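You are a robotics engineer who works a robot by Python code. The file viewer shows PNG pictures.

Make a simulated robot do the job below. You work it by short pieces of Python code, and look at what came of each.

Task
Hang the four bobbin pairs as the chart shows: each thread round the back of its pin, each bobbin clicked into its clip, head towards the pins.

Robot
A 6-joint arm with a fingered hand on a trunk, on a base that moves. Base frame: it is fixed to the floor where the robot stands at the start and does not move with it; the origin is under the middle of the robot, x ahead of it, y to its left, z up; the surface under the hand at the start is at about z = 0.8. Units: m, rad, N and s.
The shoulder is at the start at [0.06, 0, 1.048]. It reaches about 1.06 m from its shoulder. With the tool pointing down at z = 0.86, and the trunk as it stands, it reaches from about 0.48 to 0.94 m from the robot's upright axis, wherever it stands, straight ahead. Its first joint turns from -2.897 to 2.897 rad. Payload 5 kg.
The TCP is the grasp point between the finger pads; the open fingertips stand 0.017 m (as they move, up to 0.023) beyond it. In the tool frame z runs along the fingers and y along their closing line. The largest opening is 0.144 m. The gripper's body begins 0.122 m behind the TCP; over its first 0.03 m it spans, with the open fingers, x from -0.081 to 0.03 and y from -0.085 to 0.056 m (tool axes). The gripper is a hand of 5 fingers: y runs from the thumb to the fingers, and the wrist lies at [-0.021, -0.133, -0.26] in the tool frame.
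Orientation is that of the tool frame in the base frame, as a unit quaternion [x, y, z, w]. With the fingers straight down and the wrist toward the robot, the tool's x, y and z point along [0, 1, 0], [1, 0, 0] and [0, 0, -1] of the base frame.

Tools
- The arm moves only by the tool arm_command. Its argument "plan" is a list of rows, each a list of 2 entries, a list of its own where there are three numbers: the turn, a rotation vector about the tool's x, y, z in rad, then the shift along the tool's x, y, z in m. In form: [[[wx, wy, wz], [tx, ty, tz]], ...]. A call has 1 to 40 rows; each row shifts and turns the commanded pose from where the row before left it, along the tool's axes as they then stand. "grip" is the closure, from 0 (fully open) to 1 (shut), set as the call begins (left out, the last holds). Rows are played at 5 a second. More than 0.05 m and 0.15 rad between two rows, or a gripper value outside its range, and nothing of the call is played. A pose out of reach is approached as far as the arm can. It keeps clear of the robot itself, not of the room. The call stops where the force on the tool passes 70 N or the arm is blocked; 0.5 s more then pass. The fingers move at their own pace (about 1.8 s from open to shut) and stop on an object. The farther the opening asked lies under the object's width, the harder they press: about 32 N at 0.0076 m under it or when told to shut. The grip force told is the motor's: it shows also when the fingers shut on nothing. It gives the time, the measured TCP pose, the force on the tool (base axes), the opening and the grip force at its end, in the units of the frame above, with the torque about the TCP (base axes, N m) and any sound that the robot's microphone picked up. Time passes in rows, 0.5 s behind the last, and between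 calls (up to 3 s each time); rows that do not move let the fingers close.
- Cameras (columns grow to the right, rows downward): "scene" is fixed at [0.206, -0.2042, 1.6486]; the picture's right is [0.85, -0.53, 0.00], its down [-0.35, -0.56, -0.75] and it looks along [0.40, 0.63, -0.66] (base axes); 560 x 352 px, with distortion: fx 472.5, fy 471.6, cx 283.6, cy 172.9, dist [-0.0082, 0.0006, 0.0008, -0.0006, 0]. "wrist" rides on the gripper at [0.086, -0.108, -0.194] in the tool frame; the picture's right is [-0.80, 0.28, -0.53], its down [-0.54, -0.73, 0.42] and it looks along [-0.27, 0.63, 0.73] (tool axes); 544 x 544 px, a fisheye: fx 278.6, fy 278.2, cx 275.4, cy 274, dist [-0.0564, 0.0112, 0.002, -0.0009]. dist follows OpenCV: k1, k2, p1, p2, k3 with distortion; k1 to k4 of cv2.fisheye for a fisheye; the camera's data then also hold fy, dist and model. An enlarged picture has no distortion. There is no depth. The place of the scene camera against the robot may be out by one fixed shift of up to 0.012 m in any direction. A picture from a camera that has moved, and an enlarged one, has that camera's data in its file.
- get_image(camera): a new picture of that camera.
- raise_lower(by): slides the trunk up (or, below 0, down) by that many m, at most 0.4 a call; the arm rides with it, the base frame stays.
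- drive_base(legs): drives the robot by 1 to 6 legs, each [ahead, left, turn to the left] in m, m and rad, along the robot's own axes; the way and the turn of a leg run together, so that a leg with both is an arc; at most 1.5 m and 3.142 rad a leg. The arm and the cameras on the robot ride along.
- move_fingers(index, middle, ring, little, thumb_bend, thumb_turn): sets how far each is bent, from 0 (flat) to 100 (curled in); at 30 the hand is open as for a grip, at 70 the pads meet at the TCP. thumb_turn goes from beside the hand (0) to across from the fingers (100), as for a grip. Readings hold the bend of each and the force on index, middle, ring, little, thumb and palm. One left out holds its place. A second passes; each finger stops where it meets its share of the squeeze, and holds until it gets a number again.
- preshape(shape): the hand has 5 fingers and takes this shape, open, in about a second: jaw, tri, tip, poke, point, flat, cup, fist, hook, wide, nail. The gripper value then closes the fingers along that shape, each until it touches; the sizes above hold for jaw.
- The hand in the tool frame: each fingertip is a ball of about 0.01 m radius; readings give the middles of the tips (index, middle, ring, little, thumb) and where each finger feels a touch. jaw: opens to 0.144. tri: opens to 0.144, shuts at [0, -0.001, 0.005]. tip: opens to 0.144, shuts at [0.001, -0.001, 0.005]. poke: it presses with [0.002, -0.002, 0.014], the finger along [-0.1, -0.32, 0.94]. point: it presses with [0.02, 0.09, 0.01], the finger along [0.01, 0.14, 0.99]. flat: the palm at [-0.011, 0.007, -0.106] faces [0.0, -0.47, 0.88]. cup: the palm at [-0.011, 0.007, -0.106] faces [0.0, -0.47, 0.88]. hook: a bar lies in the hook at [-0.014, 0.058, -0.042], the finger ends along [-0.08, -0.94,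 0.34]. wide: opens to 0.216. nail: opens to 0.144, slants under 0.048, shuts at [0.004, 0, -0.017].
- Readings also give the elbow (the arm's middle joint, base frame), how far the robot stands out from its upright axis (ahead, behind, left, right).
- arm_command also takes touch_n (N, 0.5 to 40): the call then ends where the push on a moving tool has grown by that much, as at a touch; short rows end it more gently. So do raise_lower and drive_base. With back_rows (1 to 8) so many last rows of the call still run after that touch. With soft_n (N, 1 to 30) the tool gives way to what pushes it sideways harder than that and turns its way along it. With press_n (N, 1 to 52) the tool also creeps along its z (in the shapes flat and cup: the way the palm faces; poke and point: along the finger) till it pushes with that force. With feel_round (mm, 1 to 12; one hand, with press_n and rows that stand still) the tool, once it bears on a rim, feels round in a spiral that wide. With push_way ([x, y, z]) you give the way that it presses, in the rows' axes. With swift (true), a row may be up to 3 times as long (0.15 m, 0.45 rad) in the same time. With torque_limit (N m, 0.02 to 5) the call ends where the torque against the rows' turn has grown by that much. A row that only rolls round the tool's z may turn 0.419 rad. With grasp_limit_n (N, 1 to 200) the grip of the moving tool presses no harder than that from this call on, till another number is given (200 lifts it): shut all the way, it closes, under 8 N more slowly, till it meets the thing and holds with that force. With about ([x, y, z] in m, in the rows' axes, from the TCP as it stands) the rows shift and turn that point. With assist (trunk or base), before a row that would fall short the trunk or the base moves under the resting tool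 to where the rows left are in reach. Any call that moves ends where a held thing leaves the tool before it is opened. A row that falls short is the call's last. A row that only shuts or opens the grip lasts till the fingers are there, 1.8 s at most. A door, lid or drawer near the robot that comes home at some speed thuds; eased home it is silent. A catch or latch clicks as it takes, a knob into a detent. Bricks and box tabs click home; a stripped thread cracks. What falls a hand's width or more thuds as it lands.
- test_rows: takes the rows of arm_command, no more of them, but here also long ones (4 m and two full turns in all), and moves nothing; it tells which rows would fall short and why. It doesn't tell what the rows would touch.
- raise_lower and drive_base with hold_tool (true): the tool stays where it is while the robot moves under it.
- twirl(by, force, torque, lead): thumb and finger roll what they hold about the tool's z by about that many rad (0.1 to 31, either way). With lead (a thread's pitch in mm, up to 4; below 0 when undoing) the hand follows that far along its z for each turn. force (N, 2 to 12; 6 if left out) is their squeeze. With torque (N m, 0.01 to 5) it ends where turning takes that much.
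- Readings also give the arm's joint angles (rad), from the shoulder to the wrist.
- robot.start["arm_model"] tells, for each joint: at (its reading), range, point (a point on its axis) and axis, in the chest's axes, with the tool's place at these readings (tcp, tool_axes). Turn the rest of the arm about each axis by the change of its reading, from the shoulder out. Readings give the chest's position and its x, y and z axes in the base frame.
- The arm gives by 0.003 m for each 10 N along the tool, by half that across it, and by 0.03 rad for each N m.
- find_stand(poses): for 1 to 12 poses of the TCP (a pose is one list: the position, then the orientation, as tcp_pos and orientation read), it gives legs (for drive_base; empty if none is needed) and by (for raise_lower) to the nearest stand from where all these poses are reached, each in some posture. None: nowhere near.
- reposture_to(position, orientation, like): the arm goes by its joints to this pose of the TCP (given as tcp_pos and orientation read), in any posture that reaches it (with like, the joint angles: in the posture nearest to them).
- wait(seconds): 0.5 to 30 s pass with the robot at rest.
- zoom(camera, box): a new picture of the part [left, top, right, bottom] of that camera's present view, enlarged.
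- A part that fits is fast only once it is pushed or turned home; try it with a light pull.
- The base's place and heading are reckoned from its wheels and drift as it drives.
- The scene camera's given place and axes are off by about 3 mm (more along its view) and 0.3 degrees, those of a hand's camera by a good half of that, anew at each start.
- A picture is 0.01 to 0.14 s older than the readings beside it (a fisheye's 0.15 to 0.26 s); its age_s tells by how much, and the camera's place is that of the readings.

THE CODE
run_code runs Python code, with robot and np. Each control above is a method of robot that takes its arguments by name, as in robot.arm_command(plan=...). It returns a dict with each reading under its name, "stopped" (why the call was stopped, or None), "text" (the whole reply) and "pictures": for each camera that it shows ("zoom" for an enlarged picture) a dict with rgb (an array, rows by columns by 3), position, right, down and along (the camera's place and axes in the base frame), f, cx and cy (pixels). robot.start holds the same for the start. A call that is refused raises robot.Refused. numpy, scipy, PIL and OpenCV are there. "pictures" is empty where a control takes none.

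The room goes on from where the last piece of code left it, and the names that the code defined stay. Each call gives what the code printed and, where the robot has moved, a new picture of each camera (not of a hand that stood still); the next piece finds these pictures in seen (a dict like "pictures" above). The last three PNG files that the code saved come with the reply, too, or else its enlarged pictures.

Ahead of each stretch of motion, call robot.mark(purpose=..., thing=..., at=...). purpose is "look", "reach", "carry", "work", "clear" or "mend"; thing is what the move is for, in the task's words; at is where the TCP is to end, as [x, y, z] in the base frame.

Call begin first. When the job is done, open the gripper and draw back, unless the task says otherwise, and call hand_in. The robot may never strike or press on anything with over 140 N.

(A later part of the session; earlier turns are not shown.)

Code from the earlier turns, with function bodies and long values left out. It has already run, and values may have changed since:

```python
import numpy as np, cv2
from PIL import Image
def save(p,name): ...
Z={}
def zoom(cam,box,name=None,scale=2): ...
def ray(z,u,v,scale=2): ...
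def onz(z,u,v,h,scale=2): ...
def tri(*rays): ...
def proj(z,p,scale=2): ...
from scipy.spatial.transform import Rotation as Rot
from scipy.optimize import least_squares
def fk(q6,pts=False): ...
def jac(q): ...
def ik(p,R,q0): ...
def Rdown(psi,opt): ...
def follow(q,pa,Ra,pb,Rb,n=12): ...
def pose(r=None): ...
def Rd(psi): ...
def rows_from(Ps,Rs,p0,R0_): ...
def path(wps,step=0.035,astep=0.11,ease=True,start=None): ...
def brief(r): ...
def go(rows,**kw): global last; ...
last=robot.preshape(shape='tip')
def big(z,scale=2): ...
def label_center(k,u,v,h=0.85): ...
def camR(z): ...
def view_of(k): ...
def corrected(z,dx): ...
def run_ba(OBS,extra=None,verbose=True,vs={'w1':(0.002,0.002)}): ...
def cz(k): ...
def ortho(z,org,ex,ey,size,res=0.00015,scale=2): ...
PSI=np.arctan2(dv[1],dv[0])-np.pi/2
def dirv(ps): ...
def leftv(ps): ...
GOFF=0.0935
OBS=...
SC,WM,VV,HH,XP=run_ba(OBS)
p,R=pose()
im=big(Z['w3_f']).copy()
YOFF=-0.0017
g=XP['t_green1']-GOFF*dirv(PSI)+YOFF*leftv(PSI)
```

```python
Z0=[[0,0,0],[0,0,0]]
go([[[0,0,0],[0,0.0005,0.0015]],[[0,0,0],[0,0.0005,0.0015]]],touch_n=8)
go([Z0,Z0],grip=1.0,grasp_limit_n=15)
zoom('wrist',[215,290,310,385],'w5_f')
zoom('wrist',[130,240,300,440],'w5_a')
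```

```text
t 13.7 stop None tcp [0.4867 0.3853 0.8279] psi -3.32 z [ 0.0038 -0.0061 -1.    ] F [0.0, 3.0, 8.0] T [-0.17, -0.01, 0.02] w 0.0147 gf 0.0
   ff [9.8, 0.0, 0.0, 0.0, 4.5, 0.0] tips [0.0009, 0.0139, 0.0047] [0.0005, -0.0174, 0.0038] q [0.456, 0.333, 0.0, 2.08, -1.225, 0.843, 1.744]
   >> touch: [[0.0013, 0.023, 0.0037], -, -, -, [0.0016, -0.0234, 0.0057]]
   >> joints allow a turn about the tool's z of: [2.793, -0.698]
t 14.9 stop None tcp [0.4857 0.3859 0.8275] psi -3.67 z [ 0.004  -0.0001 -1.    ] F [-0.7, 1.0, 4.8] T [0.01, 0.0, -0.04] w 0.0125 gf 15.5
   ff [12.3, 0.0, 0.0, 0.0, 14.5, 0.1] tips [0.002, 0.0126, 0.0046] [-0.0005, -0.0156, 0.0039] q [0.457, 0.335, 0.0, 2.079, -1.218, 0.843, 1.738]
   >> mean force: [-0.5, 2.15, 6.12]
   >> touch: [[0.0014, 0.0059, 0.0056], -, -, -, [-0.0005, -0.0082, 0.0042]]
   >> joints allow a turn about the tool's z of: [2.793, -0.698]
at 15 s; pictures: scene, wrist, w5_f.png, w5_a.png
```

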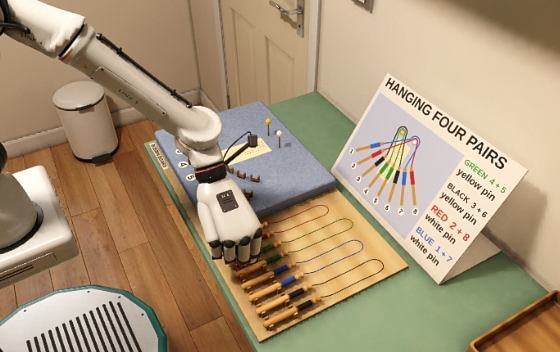

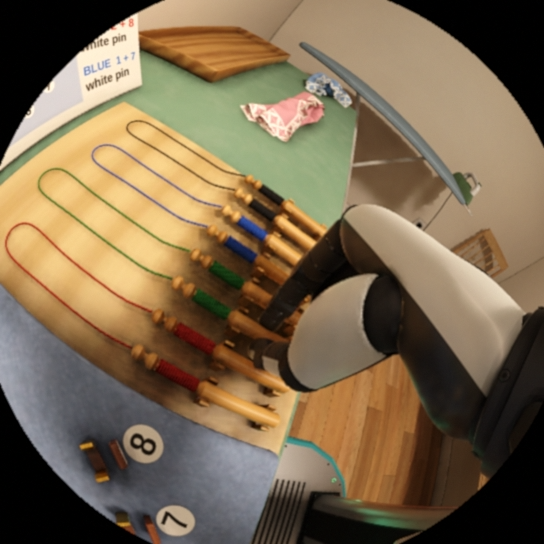

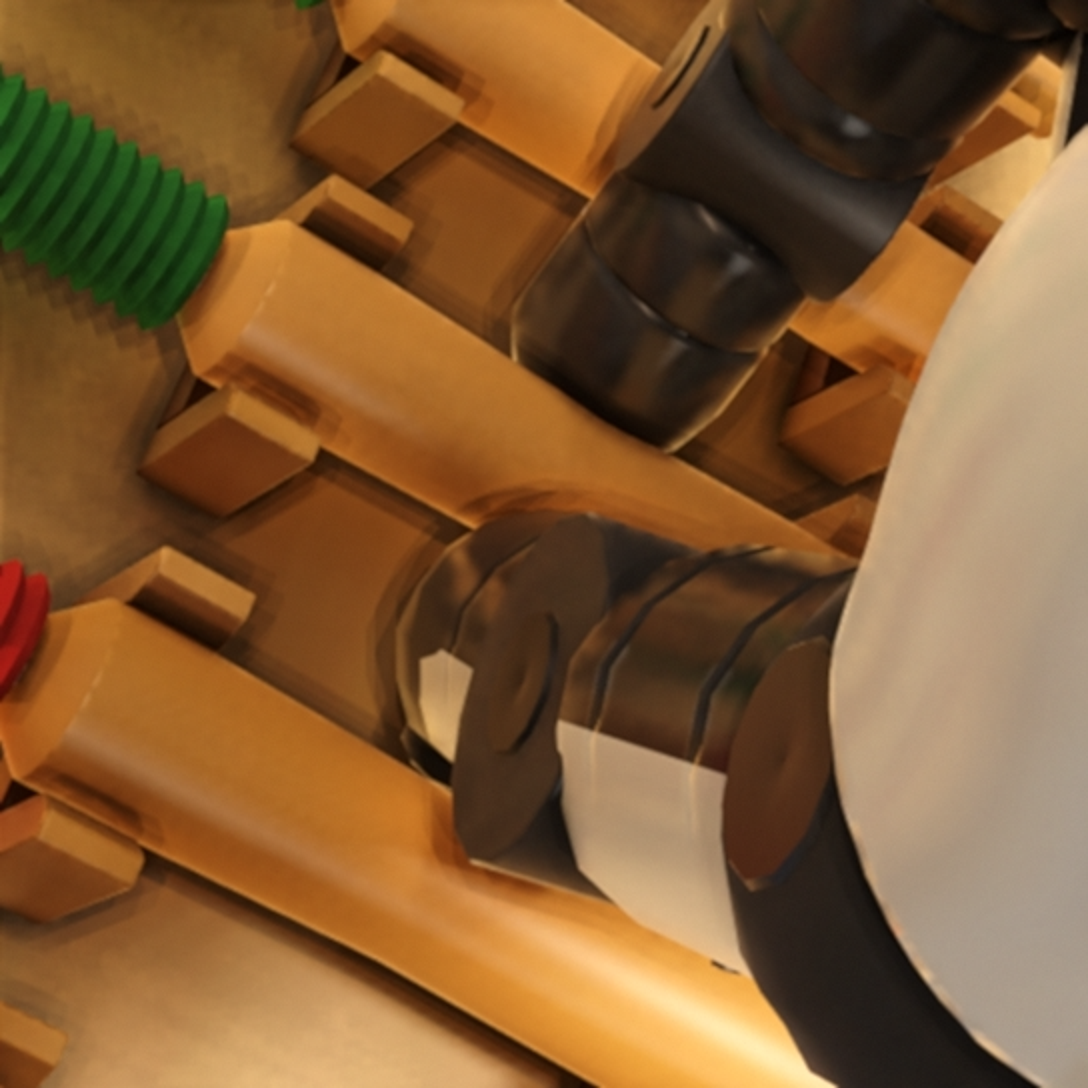

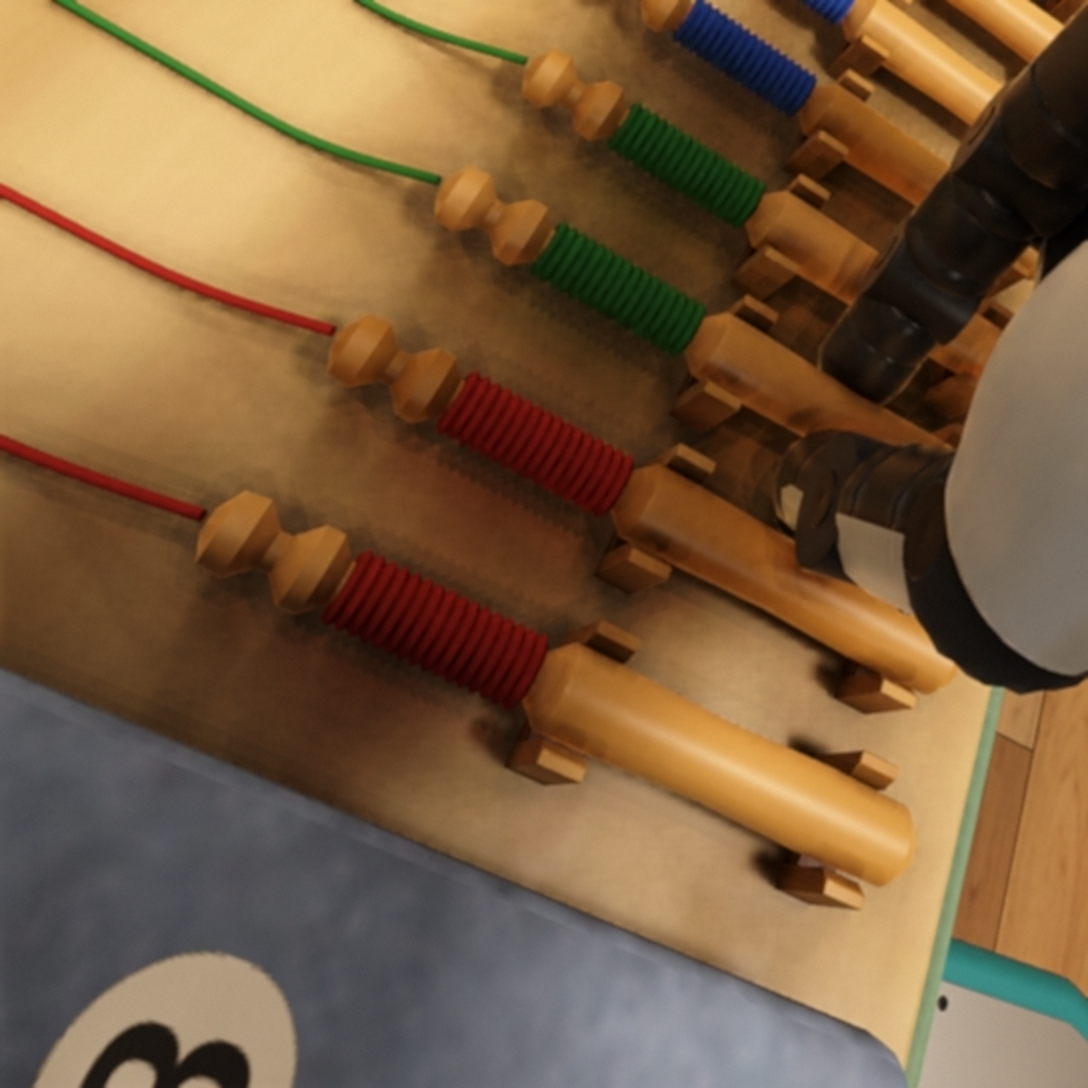

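```python
Ls=np.array([XP['L%d'%k][:2] for k in range(1,9)])
def lab(x): 
    a=x[3]+(np.arange(1,9)-4.5)*x[4]; return x[:2]-x[2]*np.stack([np.cos(a),np.sin(a)],1)
f=least_squares(lambda x:(lab(x)-Ls).ravel(),[0.745,0.68,0.26,-0.06,0.22]); print(f.x,np.degrees(f.x[3:]),np.abs(f.fun).max())
CX=f.x.copy(); CC=np.r_[CX[:2],HH[0]]
def cpsi(k): return CX[3]+(k-4.5)*CX[4]
# corners picked in two views: stop tops, jaw tops, floors
pairs=[('stop1 top ctr',('clipsL',413,121),('w1_clL',300,203)),
('stop2 top ctr',('clipsL',346,242),('w1_clL',353,429)),
('stop5 top ctr',('clipsR',255,177),('w1_clR',278,551)),
('stop6 top ctr',('clipsR',401,301),('w1_clR',541,632)),
('stop7 top ctr',('clipsR',598,396),('w1_clR',784,653)),
('stop8 top ctr',('clipsR',835,465),('w1_clR',999,612)),
('rear8 Ljaw top',('clipsR',812,394),('w1_clR',948,559)),
('rear8 Rjaw top',('clipsR',905,412),('w1_clR',1022,537)),
('rear7 Ljaw top',('clipsR',595,327),('w1_clR',742,582)),
('rear7 Rjaw top',('clipsR',682,358),('w1_clR',832,578)),
('front8 Ljaw top',('clipsR',892,228),('w1_clR',885,337)),
('front8 Rjaw top',('clipsR',984,246),('w1_clR',959,322)),
('front7 Ljaw top',('clipsR',733,179),('w1_clR',734,342)),
('front7 Rjaw top',('clipsR',819,208),('w1_clR',818,343)),
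('front5 Ljaw top',('clipsR',511,22),('w1_clR',408,232)),
('front5 Rjaw top',('clipsR',559,70),('w1_clR',492,276)),
('front7 floor',('clipsR',775,243),('w1_clR',768,354)),
('front6 floor',('clipsR',636,172),('w1_clR',604,333)),
]
for n,a,b in pairs:
    p,e=tri(ray(cz(a[0]),*a[1:]),ray(cz(b[0]),*b[1:])); k=int([c for c in n if c.isdigit()][0])
    q=p-CC; print(n,'r %.4f lat %.4f h %.4f'%(-q@dirv(cpsi(k)),q@leftv(cpsi(k)),q[2]),'%.4f'%e[0])
# thread lengths
for n,u,v in [('red',283,680),('green',414,492),('blue',628,424),('black',734,339)]:
    p=onz(cz('w2_t'),u,v,0.8065); print(n,p,(p-XP['t_%s1'%n])@dirv(PSI))
```

```text
[ 0.7439  0.6789  0.2563 -0.0598  0.2267] [-3.4248 12.9912] 0.00024196412828680902
stop1 top ctr r 0.2382 lat 0.0000 h 0.0150 0.0000
stop2 top ctr r 0.2383 lat -0.0002 h 0.0157 0.0003
stop5 top ctr r 0.2381 lat 0.0005 h 0.0149 0.0006
stop6 top ctr r 0.2378 lat 0.0003 h 0.0148 0.0006
stop7 top ctr r 0.2380 lat 0.0006 h 0.0155 0.0004
stop8 top ctr r 0.2380 lat -0.0001 h 0.0154 0.0003
rear8 Ljaw top r 0.2228 lat 0.0103 h 0.0186 0.0008
rear8 Rjaw top r 0.2230 lat -0.0102 h 0.0189 0.0007
rear7 Ljaw top r 0.2231 lat 0.0108 h 0.0185 0.0004
rear7 Rjaw top r 0.2228 lat -0.0105 h 0.0186 0.0006
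front8 Ljaw top r 0.1689 lat 0.0105 h 0.0185 0.0005
front8 Rjaw top r 0.1692 lat -0.0104 h 0.0186 0.0005
front7 Ljaw top r 0.1695 lat 0.0107 h 0.0187 0.0004
front7 Rjaw top r 0.1688 lat -0.0104 h 0.0183 0.0006
front5 Ljaw top r 0.1693 lat 0.0100 h 0.0186 0.0002
front5 Rjaw top r 0.1688 lat -0.0100 h 0.0178 0.0005
front7 floor r 0.1703 lat -0.0013 h 0.0072 0.0013
front6 floor r 0.1703 lat -0.0004 h 0.0077 0.0008
red [0.7362 0.4338 0.8065] 0.1540732250835805
green [0.7584 0.3643 0.8065] 0.180451810941214
blue [0.7354 0.2981 0.8065] 0.1615190068300467
black [0.7371 0.2299 0.8065] 0.16729993004204377
at 15 s; pictures: none, as the robot has not moved
```

```python
RG_=0.1945
def clip_pt(k,r=RG_,h=0.013): return CC-r*dirv(cpsi(k))+np.array([0,0,h])
print(clip_pt(5))
robot.mark(purpose='carry',thing='green bobbin',at=[float(x) for x in clip_pt(5)+[0,0,0.006]])
p,R=pose()
r1=rows_from([p+[0,0,0.006],p+[0,0,0.016],p+[0,0,0.032]],[R]*3,p,R)
r2=path([([0.493,0.41,0.97],Rd(PSI)),([0.515,0.50,1.03],Rd(0.0))],step=0.03,start=(p+[0,0,0.032],R))
go(r1+r2)
zoom('scene',[200,120,400,320],'s6')
zoom('wrist',[150,240,310,400],'w6_a');
```

```text
[0.5496 0.6685 0.8593]
t 18.0 stop None tcp [0.5159 0.5009 1.0272] psi -0.00 z [-0.008 -0.004 -1.   ] F [0.2, 0.4, -1.0] T [-0.04, 0.0, 0.0] w 0.0125 gf 15.0
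   ff [12.4, 0.0, 0.0, 0.0, 12.4, 0.1] tips [0.002, 0.0126, 0.0046] [0.0, -0.016, 0.0028] q [0.199, 0.019, 0.0, 1.925, -1.094, 1.379, 1.262]
   >> touch: [[0.002, 0.0052, 0.0055], -, -, -, [0.0001, -0.0071, 0.0051]]
   >> joints allow a turn about the tool's z of: [2.793, -1.047]
at 19 s; pictures: scene, wrist, s6.png, w6_a.png
```

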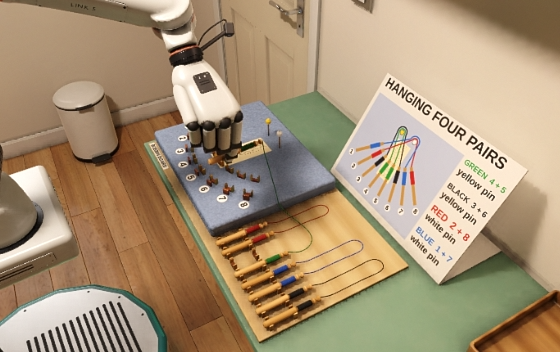

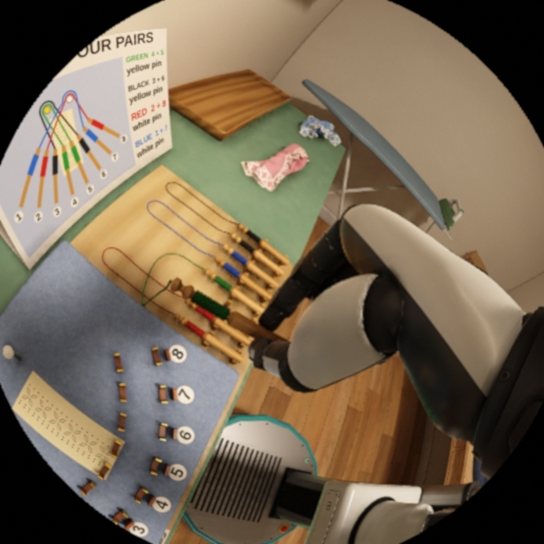

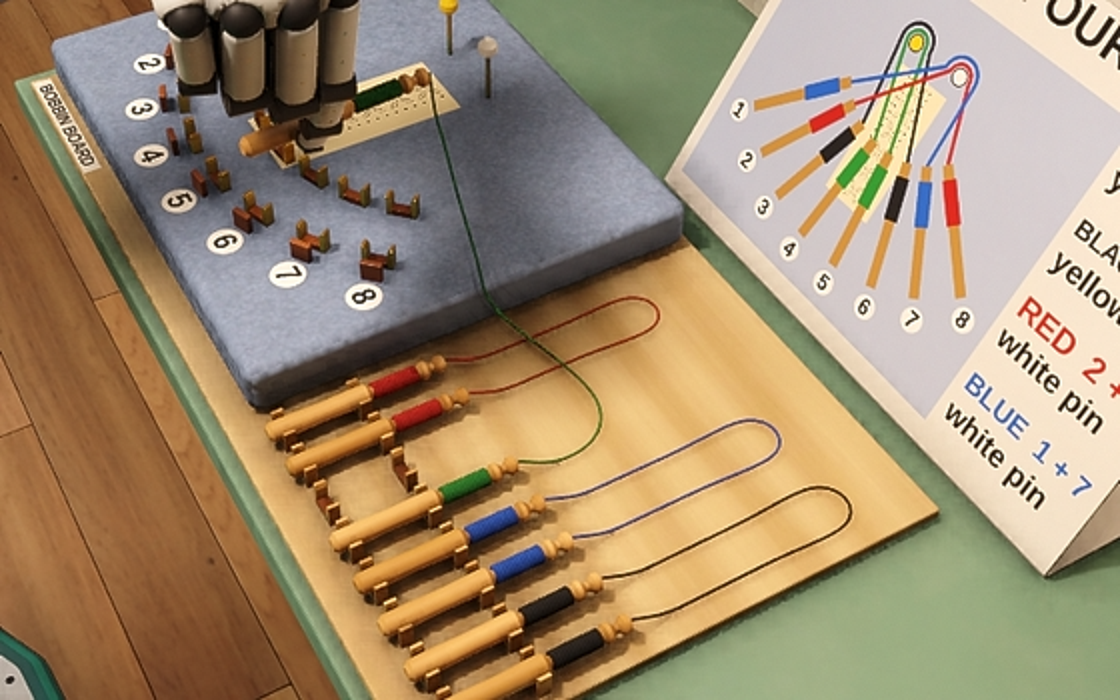

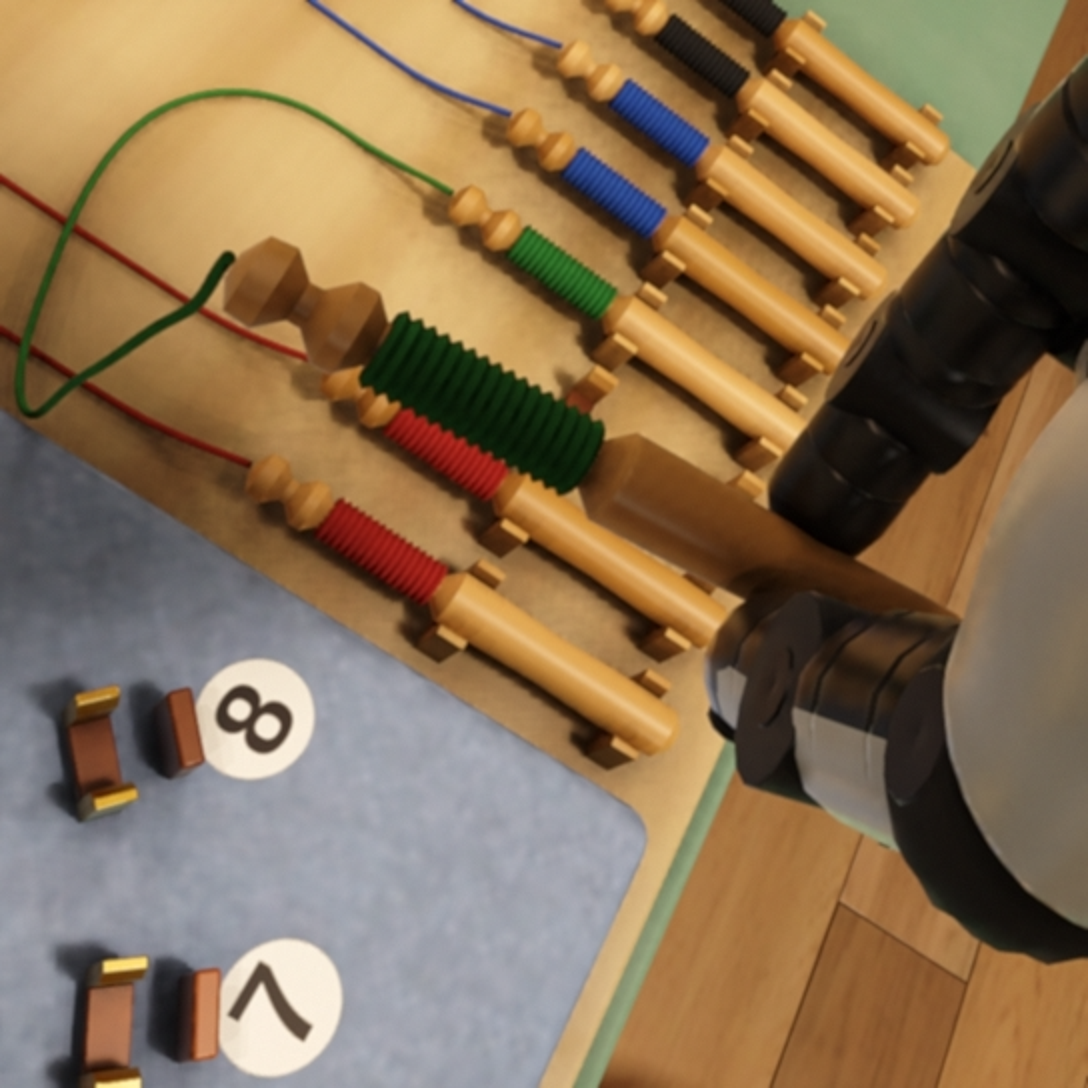

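```python
zoom('scene',[195,125,285,180],'s6b')
zoom('wrist',[130,410,215,505],'w6_c')
zoom('wrist',[0,335,110,470],'w6_p');
```

```text
at 19 s; pictures: s6b.png, w6_c.png, w6_p.png
```

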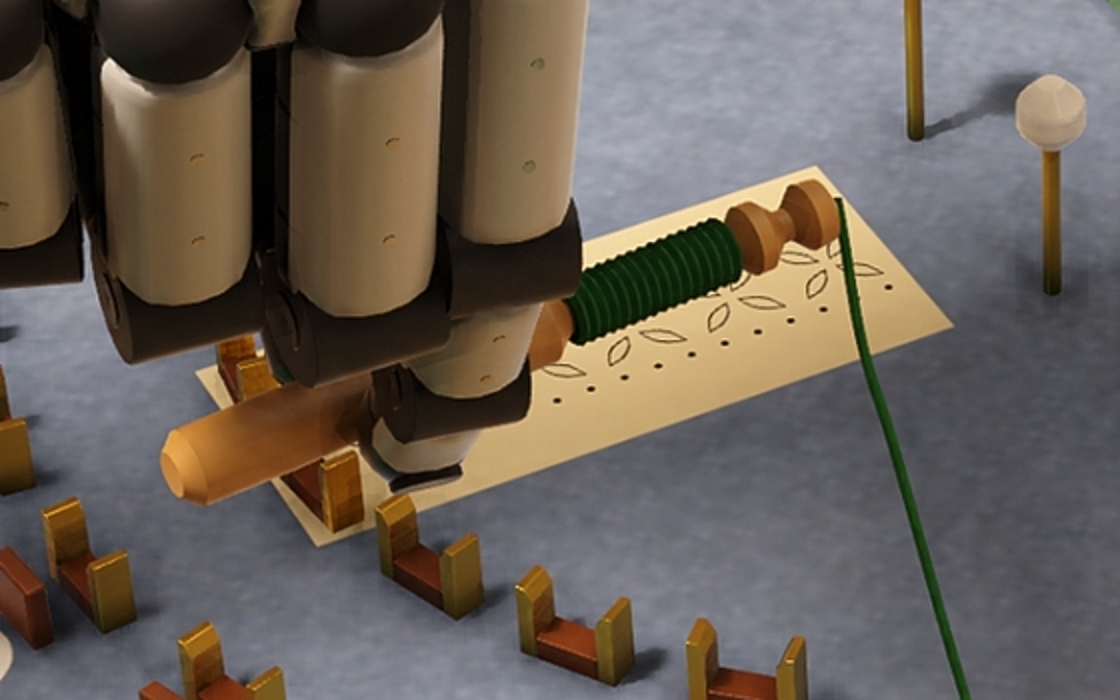

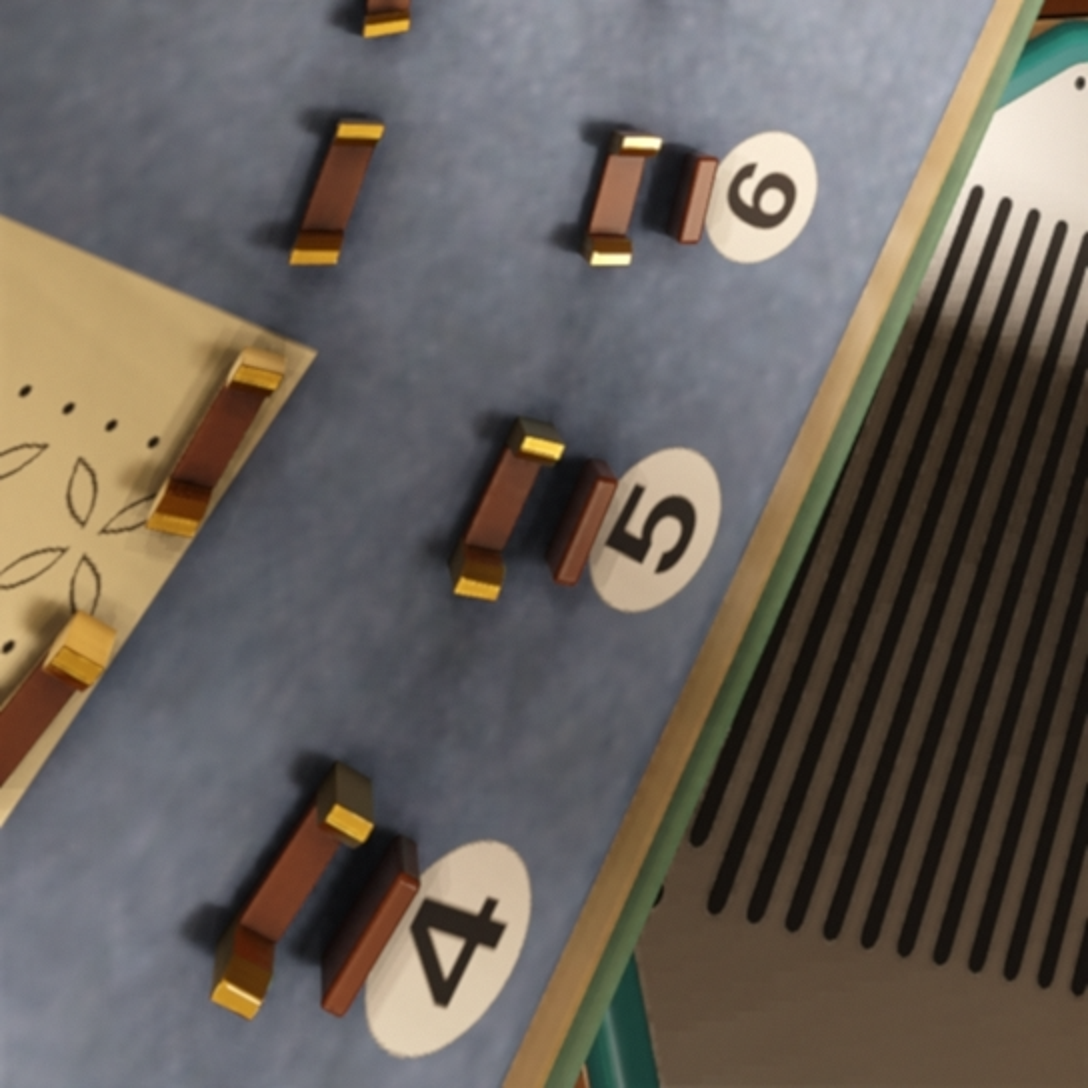

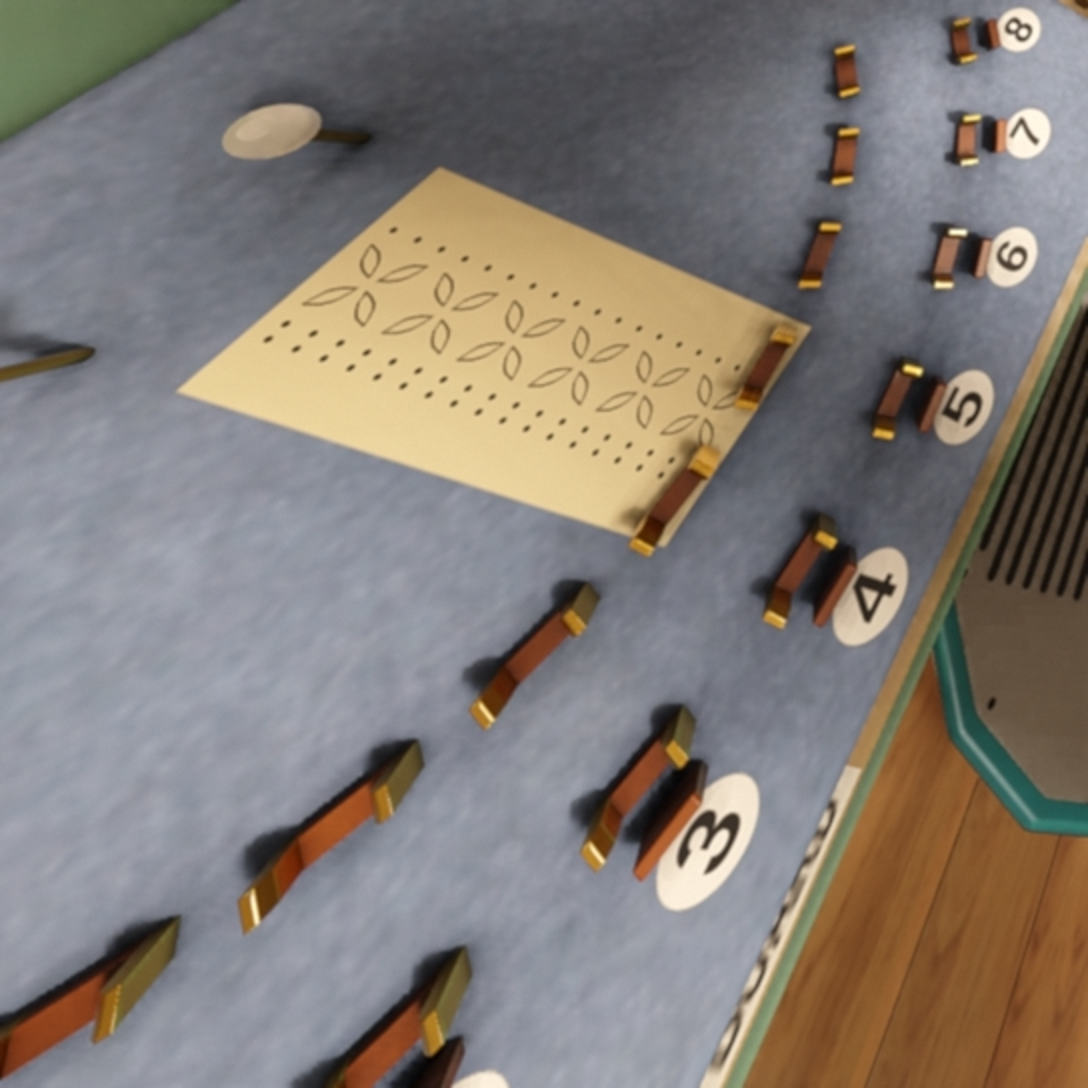

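```python
for n,k in [(8,'w6_a'),(7,'w6_a'),(6,'w6_c'),(5,'w6_c'),(4,'w6_c'),(3,'w6_p')]:
    uv0={(8,'w6_a'):(255,718),(7,'w6_a'):(281,1007),(6,'w6_c'):(762,196),(5,'w6_c'):(655,528),(4,'w6_c'):(448,946),(3,'w6_p'):(708,840)}[(n,k)]
    uv,rad=label_center(k,*uv0,h=0.846); print(n,uv,rad,proj(cz(k),XP['L%d'%n])); OBS.append(('L%d'%n,k,*uv))
OBS+=[('PcBR','w6_p',441,167),('PcBL','w6_p',177,391),('PcFR','w6_c',318,352),('Pwbase','w6_p',365,138),('Pybase','w6_p',86,353),('hw','w6_p',272,131),
('t_blue1','w6_a',507,113),('t_blue2','w6_a',559,45),('t_red1','w6_a',247,463),
('held6','s6b',840,202),('held6','w6_a',228,258)]
VS={w:(0.0006,0.003) for w in ('w2','w3','w6')}; VS['w1']=(0.002,0.003)
SC,WM,VV,HH,XP=run_ba(OBS,vs=VS)
P6=last
p,R=pose()
print('held tip in tool',R.T@(XP['held6']-p))
o,d=ray(cz('s6b'),171,466); t=XP['held6']
ss=np.linspace(0.7,1.2,5001); dd=np.linalg.norm(o+ss[:,None]*d-t,axis=1); i=np.where(np.diff(np.sign(dd-0.132))!=0)[0]
for j in i: print('tail',o+ss[j]*d,R.T@(o+ss[j]*d-p))
```

```text
8 [254.642  717.7603] 0.012748858540653203 [245.8397 713.5328]
7 [ 279.2187 1006.1983] 0.012746874679940512 [ 268.7778 1002.2054]
6 [761.7717 195.3946] 0.012737175879990906 [750.8626 192.7179]
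5 [656.3026 527.3008] 0.012694251391892711 [644.0963 523.6345]
4 [450.3351 945.0198] 0.012684951981376253 [435.7355 939.7189]
3 [709.426  838.7764] 0.012722526708525457 [701.701  835.6083]
cost 17.37109490779367 n 230 max 2.8205170296685282
scene [ 0.0045  0.0049 -0.0044  0.0005  0.0046  0.0032] 
mount [ 0.0004  0.0006 -0.0001 -0.0012 -0.0007 -0.0026] [0.0013 0.0012 0.0013 0.002  0.0022 0.0025]
{'w1': array([ 0.0006,  0.0003,  0.0003,  0.    , -0.0003,  0.0008]), 'w2': array([ 0.0001, -0.    , -0.0001,  0.0022, -0.0013, -0.0085]), 'w3': array([ 0.0003,  0.0002,  0.    , -0.0026,  0.0014, -0.0008]), 'w6': array([-0.0004, -0.0002,  0.    , -0.0009, -0.0005,  0.0028])}
heights [0.8466 0.8201] [0.0019 0.002 ]
L1 [0.5741 0.8725 0.8466] [0.0017 0.0018 0.002 ]
L2 [0.5351 0.8296 0.8466] [0.0016 0.0017 0.002 ]
L3 [0.5067 0.7793 0.8465] [0.0014 0.0015 0.002 ]
L4 [0.4905 0.7237 0.8465] [0.0014 0.0014 0.002 ]
L5 [0.4871 0.6656 0.8465] [0.0013 0.0013 0.0019]
L6 [0.4967 0.6085 0.8466] [0.0012 0.0012 0.0019]
L7 [0.5191 0.5549 0.8465] [0.0012 0.0012 0.0019]
L8 [0.5531 0.5075 0.8466] [0.0012 0.0012 0.0019]
PcBL [0.7201 0.714  0.8466] [0.0017 0.0015 0.002 ]
PcBR [0.716  0.6479 0.8467] [0.0016 0.0014 0.002 ]
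PcFL [0.5701 0.7227 0.8465] [0.0014 0.0014 0.002 ]
PcFR [0.5663 0.6568 0.8466] [0.0013 0.0013 0.0019]
Pwbase [0.741  0.6473 0.8466] [0.0017 0.0015 0.0019]
Pybase [0.7447 0.7112 0.8466] [0.0017 0.0016 0.002 ]
bBR [0.7855 0.1832 0.8043] [0.002  0.002  0.0021]
bFR [0.4175 0.2044 0.8053] [0.0015 0.0017 0.0021]
held6 [0.608  0.5043 1.0182] [0.0013 0.0012 0.0017]
hw [0.7414 0.6478 0.8944] [0.0016 0.0014 0.0019]
hy [0.7448 0.7117 0.8944] [0.0017 0.0016 0.0019]
t_black1 [0.5707 0.2473 0.8202] [0.0015 0.0016 0.002 ]
t_black2 [0.5689 0.2144 0.8202] [0.0015 0.0017 0.002 ]
t_blue1 [0.5747 0.3143 0.8201] [0.0014 0.0014 0.002 ]
t_blue2 [0.5727 0.2813 0.8202] [0.0014 0.0015 0.002 ]
t_green1 [0.5785 0.3813 0.8201] [0.0013 0.0013 0.002 ]
t_green2 [0.5765 0.3483 0.8202] [0.0014 0.0014 0.002 ]
t_red1 [0.5825 0.4482 0.8201] [0.0013 0.0012 0.002 ]
t_red2 [0.5805 0.4153 0.8201] [0.0013 0.0013 0.002 ]
held tip in tool [ 0.0922 -0.0035  0.0083]
tail [0.4762 0.4978 1.0219] [-0.0396  0.003   0.0057]
tail [0.4999 0.5601 0.967 ] [-0.0155 -0.0594  0.0601]
at 19 s; pictures: none, as the robot has not moved
```

```python
def refit():
    global CX,CC,PSI
    Ls=np.array([XP['L%d'%k][:2] for k in range(1,9)])
    f=least_squares(lambda x:(lab(x)-Ls).ravel(),CX); CX=f.x.copy(); CC=np.r_[CX[:2],HH[0]]; print(CX,np.degrees(CX[3:]))
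refit()
UP=np.array([0,0,1.])
RT=0.101; BL=0.132
def tool_for(tip_w,psi,tip_t,tail_t,roll=0.0,pitch=0.0):
    """tool pose that puts the held bobbin's thread end at tip_w, heading psi, level"""
    a=tip_t-tail_t; a=a/np.linalg.norm(a); zt=np.array([0,0,1.])-a*a[2]; zt/=np.linalg.norm(zt)
    B=np.stack([a,np.cross(zt,a),zt],1)
    Rw=Rd(psi)@Rot.from_rotvec([0,pitch,0]).as_matrix()@Rot.from_rotvec([roll,0,0]).as_matrix()@B.T
    return np.array(tip_w)-Rw@tip_t,Rw
def head(k,h=0.013): return CC-RT*dirv(cpsi(k))+h*UP
tip_t=np.array([0.0922,-0.0035,0.0083]); tail_t=np.array([-0.0396,0.003,0.0057])
pH,RH=tool_for(head(5,0.036),cpsi(5),tip_t,tail_t); print(pH)
go(path([([0.538,0.61,0.99],RH),(pH+0.035*UP,RH),(pH,RH)],step=0.03))
def sbox(p,w=95):
    s=cz('pins'); S=dict(robot.start['pictures']['scene']); S['position']=s['position'];S['right']=s['right'];S['down']=s['down'];S['along']=s['along']
    u,v=proj(S,p,1); return [int(u-w/2),int(v-w*0.3125),int(u+w/2),int(v+w*0.3125)]
zoom('scene',sbox(CC-0.165*dirv(cpsi(5))+0.025*UP),'s7')
zoom('wrist',[150,240,310,400],'w7_a');
```

```text
[ 0.7429  0.6798  0.2562 -0.058   0.2269] [-3.3253 13.0001]
[0.5497 0.6701 0.889 ]
t 21.2 stop None tcp [0.549  0.6695 0.8912] psi 0.80 z [ 0.0219  0.0082 -0.9997] F [-0.2, 0.0, 0.0] T [0.0, -0.01, 0.0] w 0.0124 gf 14.8
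   ff [12.3, 0.0, 0.1, 0.1, 12.4, 0.0] tips [0.002, 0.0126, 0.0046] [0.0017, -0.0158, 0.0029] q [-0.169, 0.243, 0.0, 2.016, -1.087, 1.304, 1.785]
   >> touch: [[0.0023, 0.006, 0.0064], -, -, -, [0.0016, -0.0081, 0.005]]
   >> joints allow a turn about the tool's z of: [2.269, -1.222]
at 21 s; pictures: scene, wrist, s7.png, w7_a.png
```

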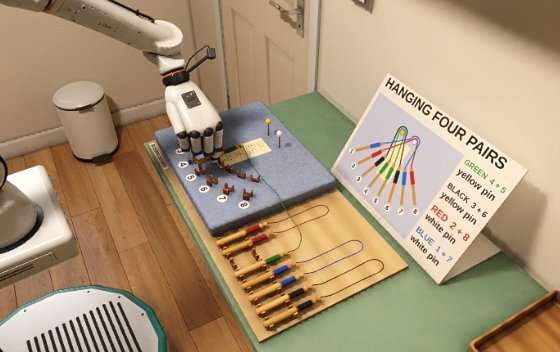

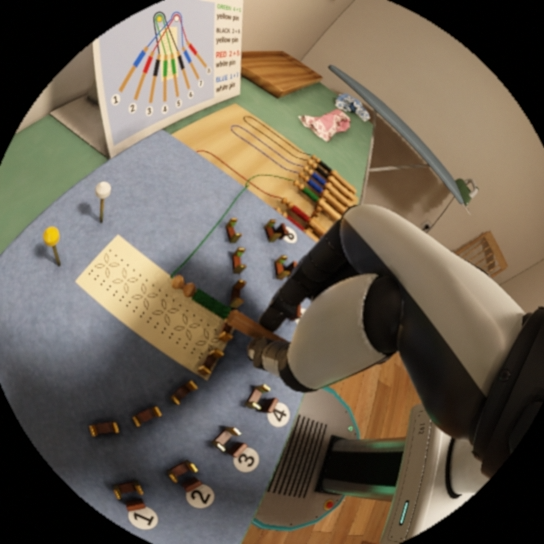

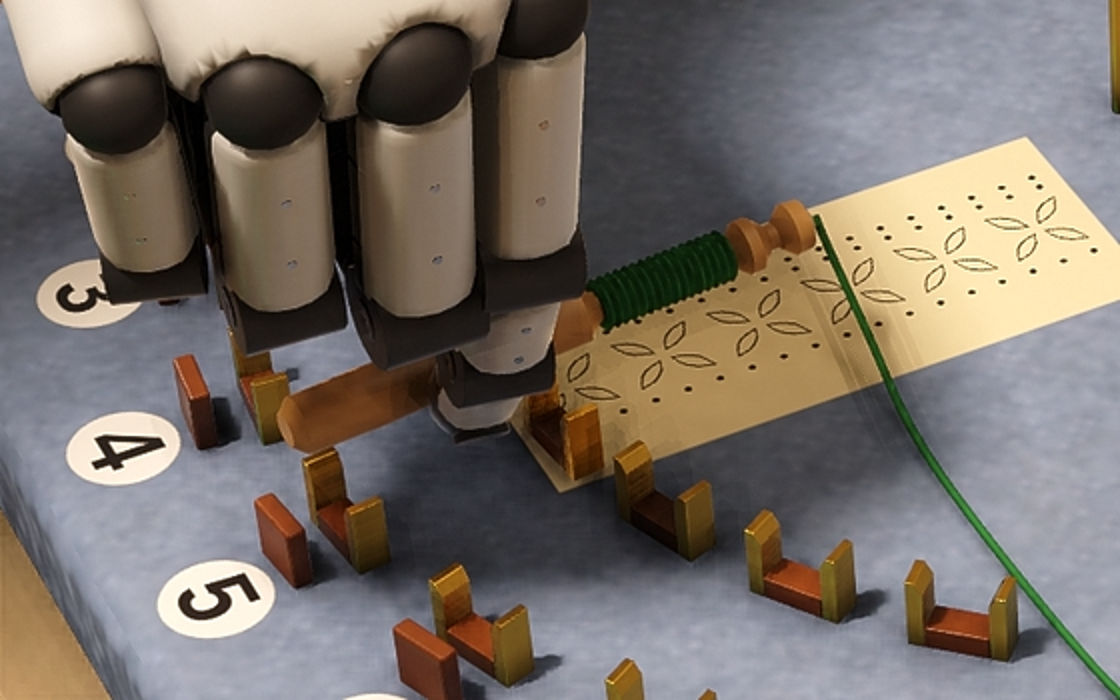

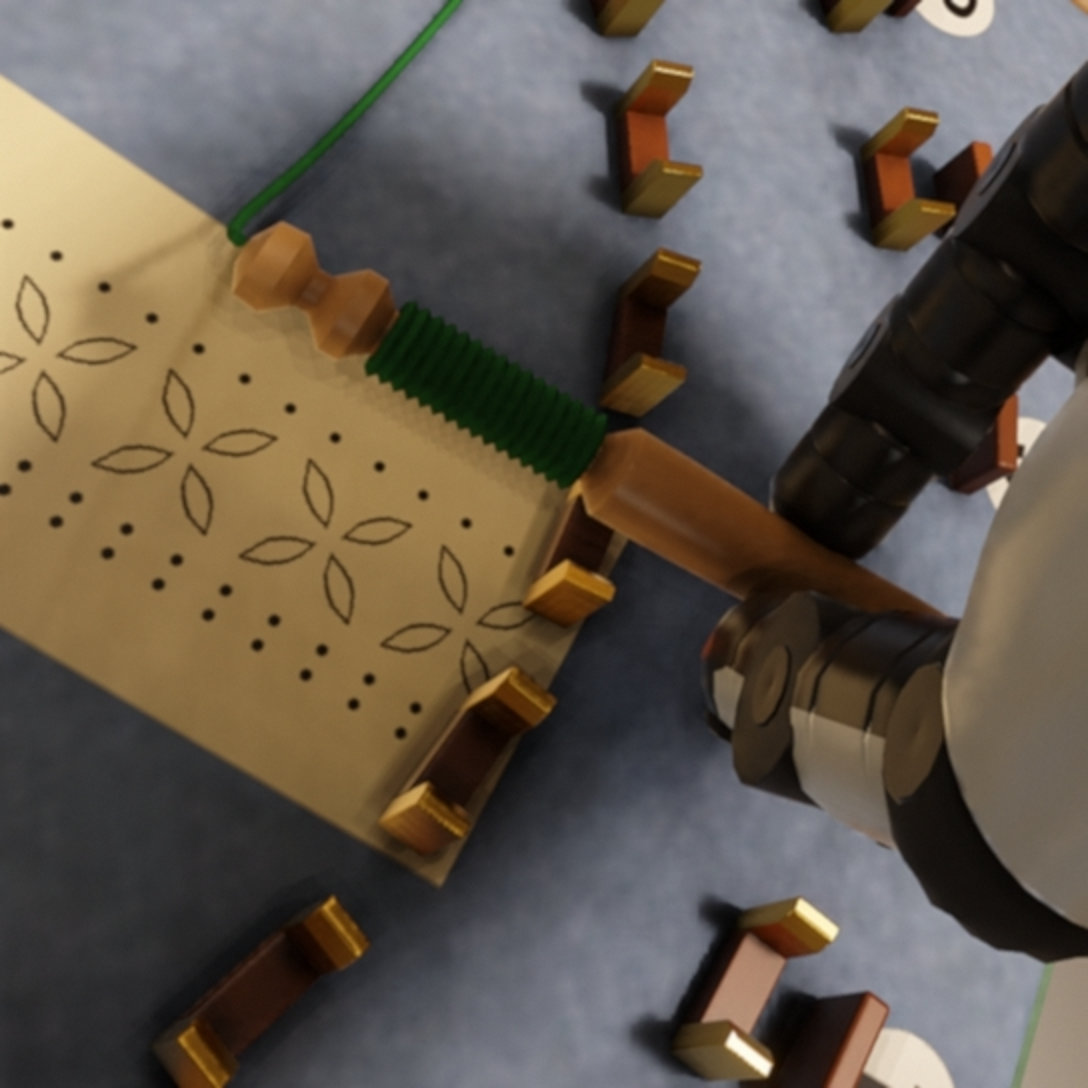

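```python
def clipcoords(p,k):
    q=p-CC; return np.array([-q@dirv(cpsi(k)),q@leftv(cpsi(k)),q[2]])
def held(ks,kw,s_tip,s_tail,w_tip,w_ax,k=None):
    """bobbin from thread end (both cameras), tail (scene) and a point on its axis (wrist)"""
    zs,zw=cz(ks),cz(kw)
    t,e=tri(ray(zs,*s_tip),ray(zw,*w_tip))
    ow,d1=ray(zw,*w_tip); _,d2=ray(zw,*w_ax); n=np.cross(d1,d2); n/=np.linalg.norm(n)
    o,d=ray(zs,*s_tail); tl=o+d*((ow-o)@n)/(d@n)
    p,R=pose(); tt,lt=R.T@(t-p),R.T@(tl-p)
    print('tip',t,'err %.4f'%e[0],'tail',tl,'len %.4f'%np.linalg.norm(t-tl),'\n tool: tip',tt,'tail',lt)
    if k: print(' clip (r,lat,h): tip',clipcoords(t,k),'tail',clipcoords(tl,k))
    return t,tl,tt,lt
def overlay(kz,tip=None,tail=None,name='o.png',clips=range(1,9)):
    z=cz(kz); im=big(z).copy()
    def dot(p,c=(255,0,255)):
        if (p-z['position'])@z['along']>0.01:
            u,v=proj(z,p)
            if abs(u)<5000 and abs(v)<5000: cv2.circle(im,(int(round(u)),int(round(v))),3,c,-1)
    for k in clips:
        e,l=dirv(cpsi(k)),leftv(cpsi(k))
        for r_ in (0.169,0.223):
            for s in (-1,1): dot(CC-r_*e+s*0.0104*l+0.0185*UP)
        dot(CC-0.238*e+0.0152*UP); dot(CC-CX[2]*e)
    for n in XP:
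        if n[0]=='P': dot(XP[n])
    if tip is not None:
        a=(tail-tip)/np.linalg.norm(tail-tip); v=np.cross(a,tip-z['position']); v/=np.linalg.norm(v)
        for s0,s1,rad in ((0.0,0.132,0),(0.062,0.128,0.0069),(0.023,0.056,0.0058)):
            for sg in (-1,1):
                cv2.line(im,tuple(proj(z,tip+a*s0+sg*rad*v).round().astype(int).tolist()),tuple(proj(z,tip+a*s1+sg*rad*v).round().astype(int).tolist()),(0,255,255),1)
    Image.fromarray(im).save(name)
t,tl,tip_t,tail_t=held('s7','w7_a',(817,218),(286,419),(238,238),(680,510),5)
overlay('w7_a',t,tl,'o1.png'); overlay('s7',t,tl,'o2.png')
```

```text
tip [0.6416 0.6707 0.8834] err 0.0001 tail [0.5113 0.6717 0.8823] len 0.1303 
 tool: tip [0.0924 0.0002 0.0098] tail [-0.0379 -0.0027  0.0081]
 clip (r,lat,h): tip [ 0.1016 -0.0035  0.0369] tail [0.2317 0.0048 0.0357]
at 21 s; pictures: o1.png, o2.png
```

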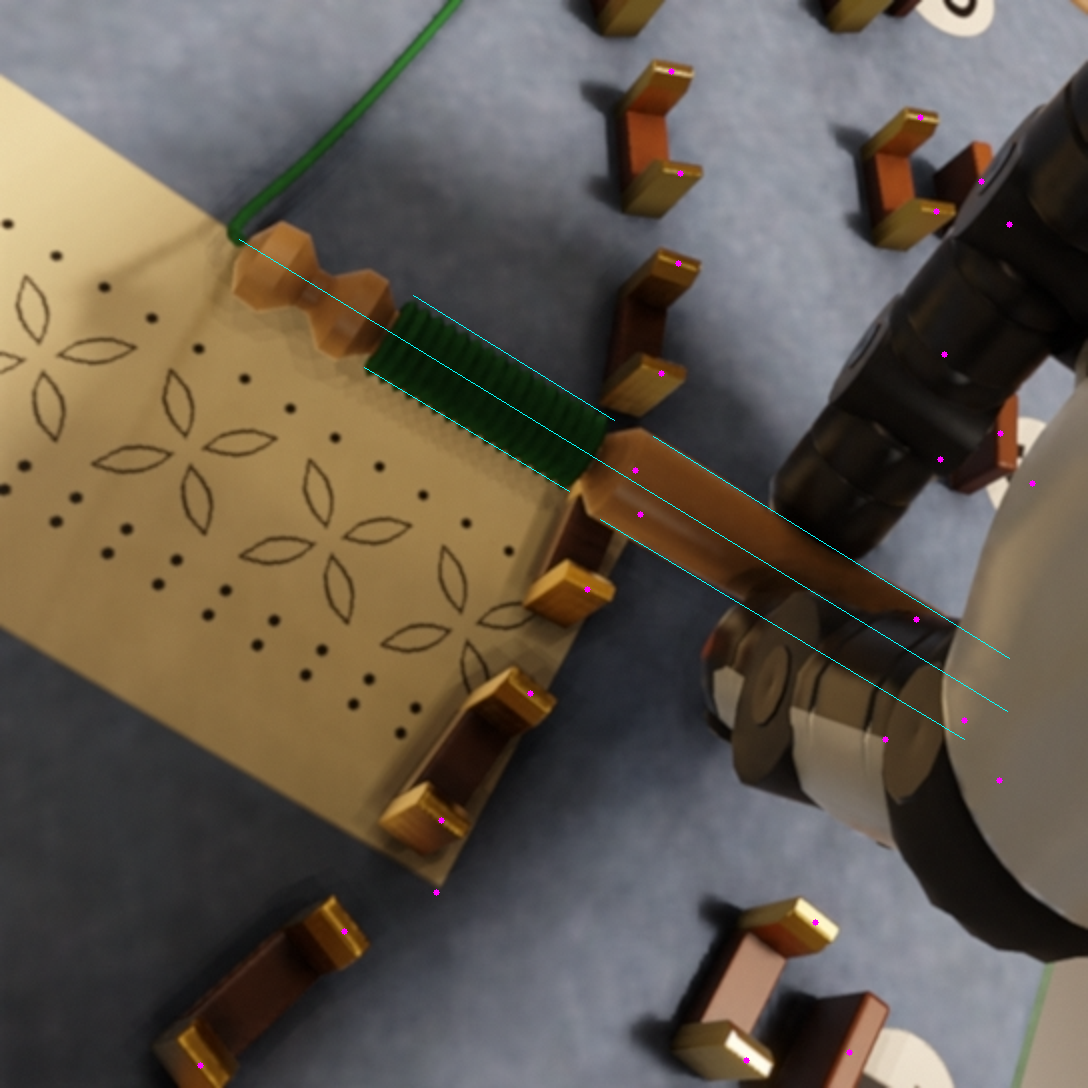

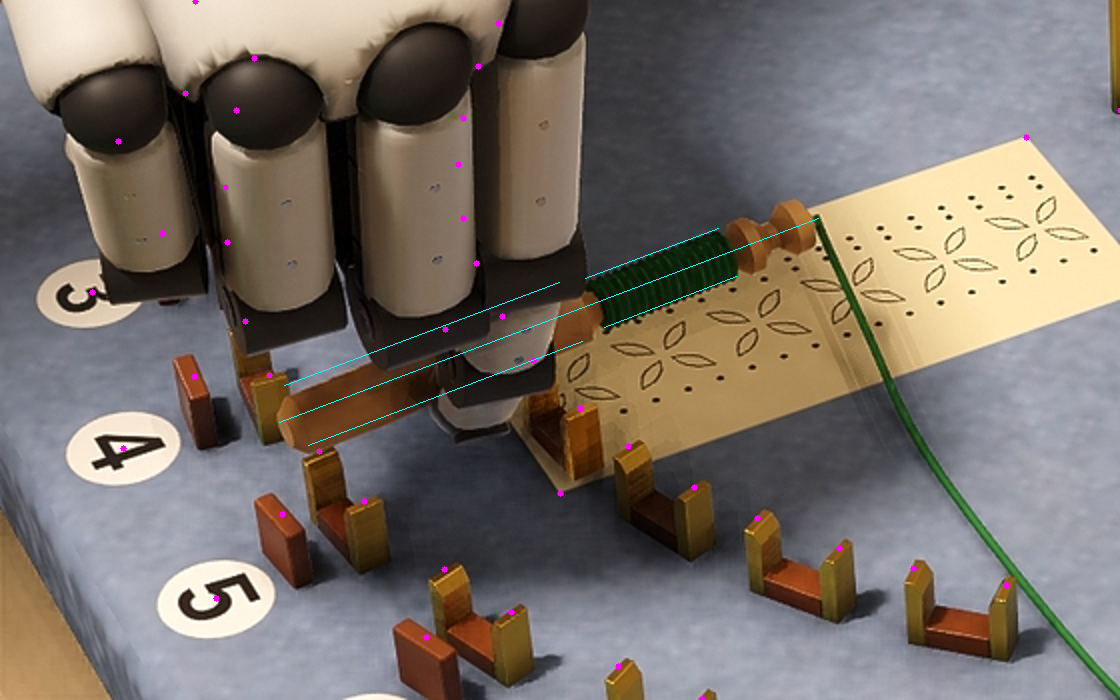

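```python
t,tl,tip_t,tail_t=held('s7','w7_a',(817,218),(286,423),(238,238),(680,510),5)
RT=0.1015
pA,RA=tool_for(head(5,0.028),cpsi(5),tip_t,tail_t)
pB,RB=tool_for(head(5,0.011),cpsi(5),tip_t,tail_t); print(pA,pB)
p,R=pose()
rows=path([(pA,RA)],step=0.005,astep=0.03,ease=False)+path([(pB,RB)],step=0.003,ease=False,start=(pA,RA))
go(rows,touch_n=12)
zoom('scene',sbox(CC-0.165*dirv(cpsi(5))+0.02*UP),'s8')
zoom('wrist',[150,240,310,400],'w8_a');
```

```text
tip [0.6416 0.6707 0.8834] err 0.0001 tail [0.511  0.6713 0.8816] len 0.1306 
 tool: tip [0.0924 0.0002 0.0098] tail [-0.0382 -0.0023  0.0088]
 clip (r,lat,h): tip [ 0.1016 -0.0035  0.0369] tail [0.232  0.0044 0.035 ]
[0.5493 0.6675 0.8837] [0.5493 0.6675 0.8667]
t 23.2 stop None tcp [0.5491 0.6676 0.869 ] psi 4.13 z [ 0.0141 -0.0035 -0.9999] F [-1.4, 0.1, 5.8] T [0.03, 0.0, -0.03] w 0.0124 gf 15.1
   ff [13.4, 0.0, 0.1, 0.1, 14.2, 0.0] tips [0.002, 0.0126, 0.0046] [0.0017, -0.0158, 0.0029] q [-0.169, 0.269, 0.0, 2.047, -1.108, 1.227, 1.817]
   >> touch: [[0.0026, 0.0059, 0.007], -, -, -, [0.0013, -0.0083, 0.0051]]
   >> joints allow a turn about the tool's z of: [2.443, -1.222]
   >> heard: snap
at 23 s; pictures: scene, wrist, s8.png, w8_a.png
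```

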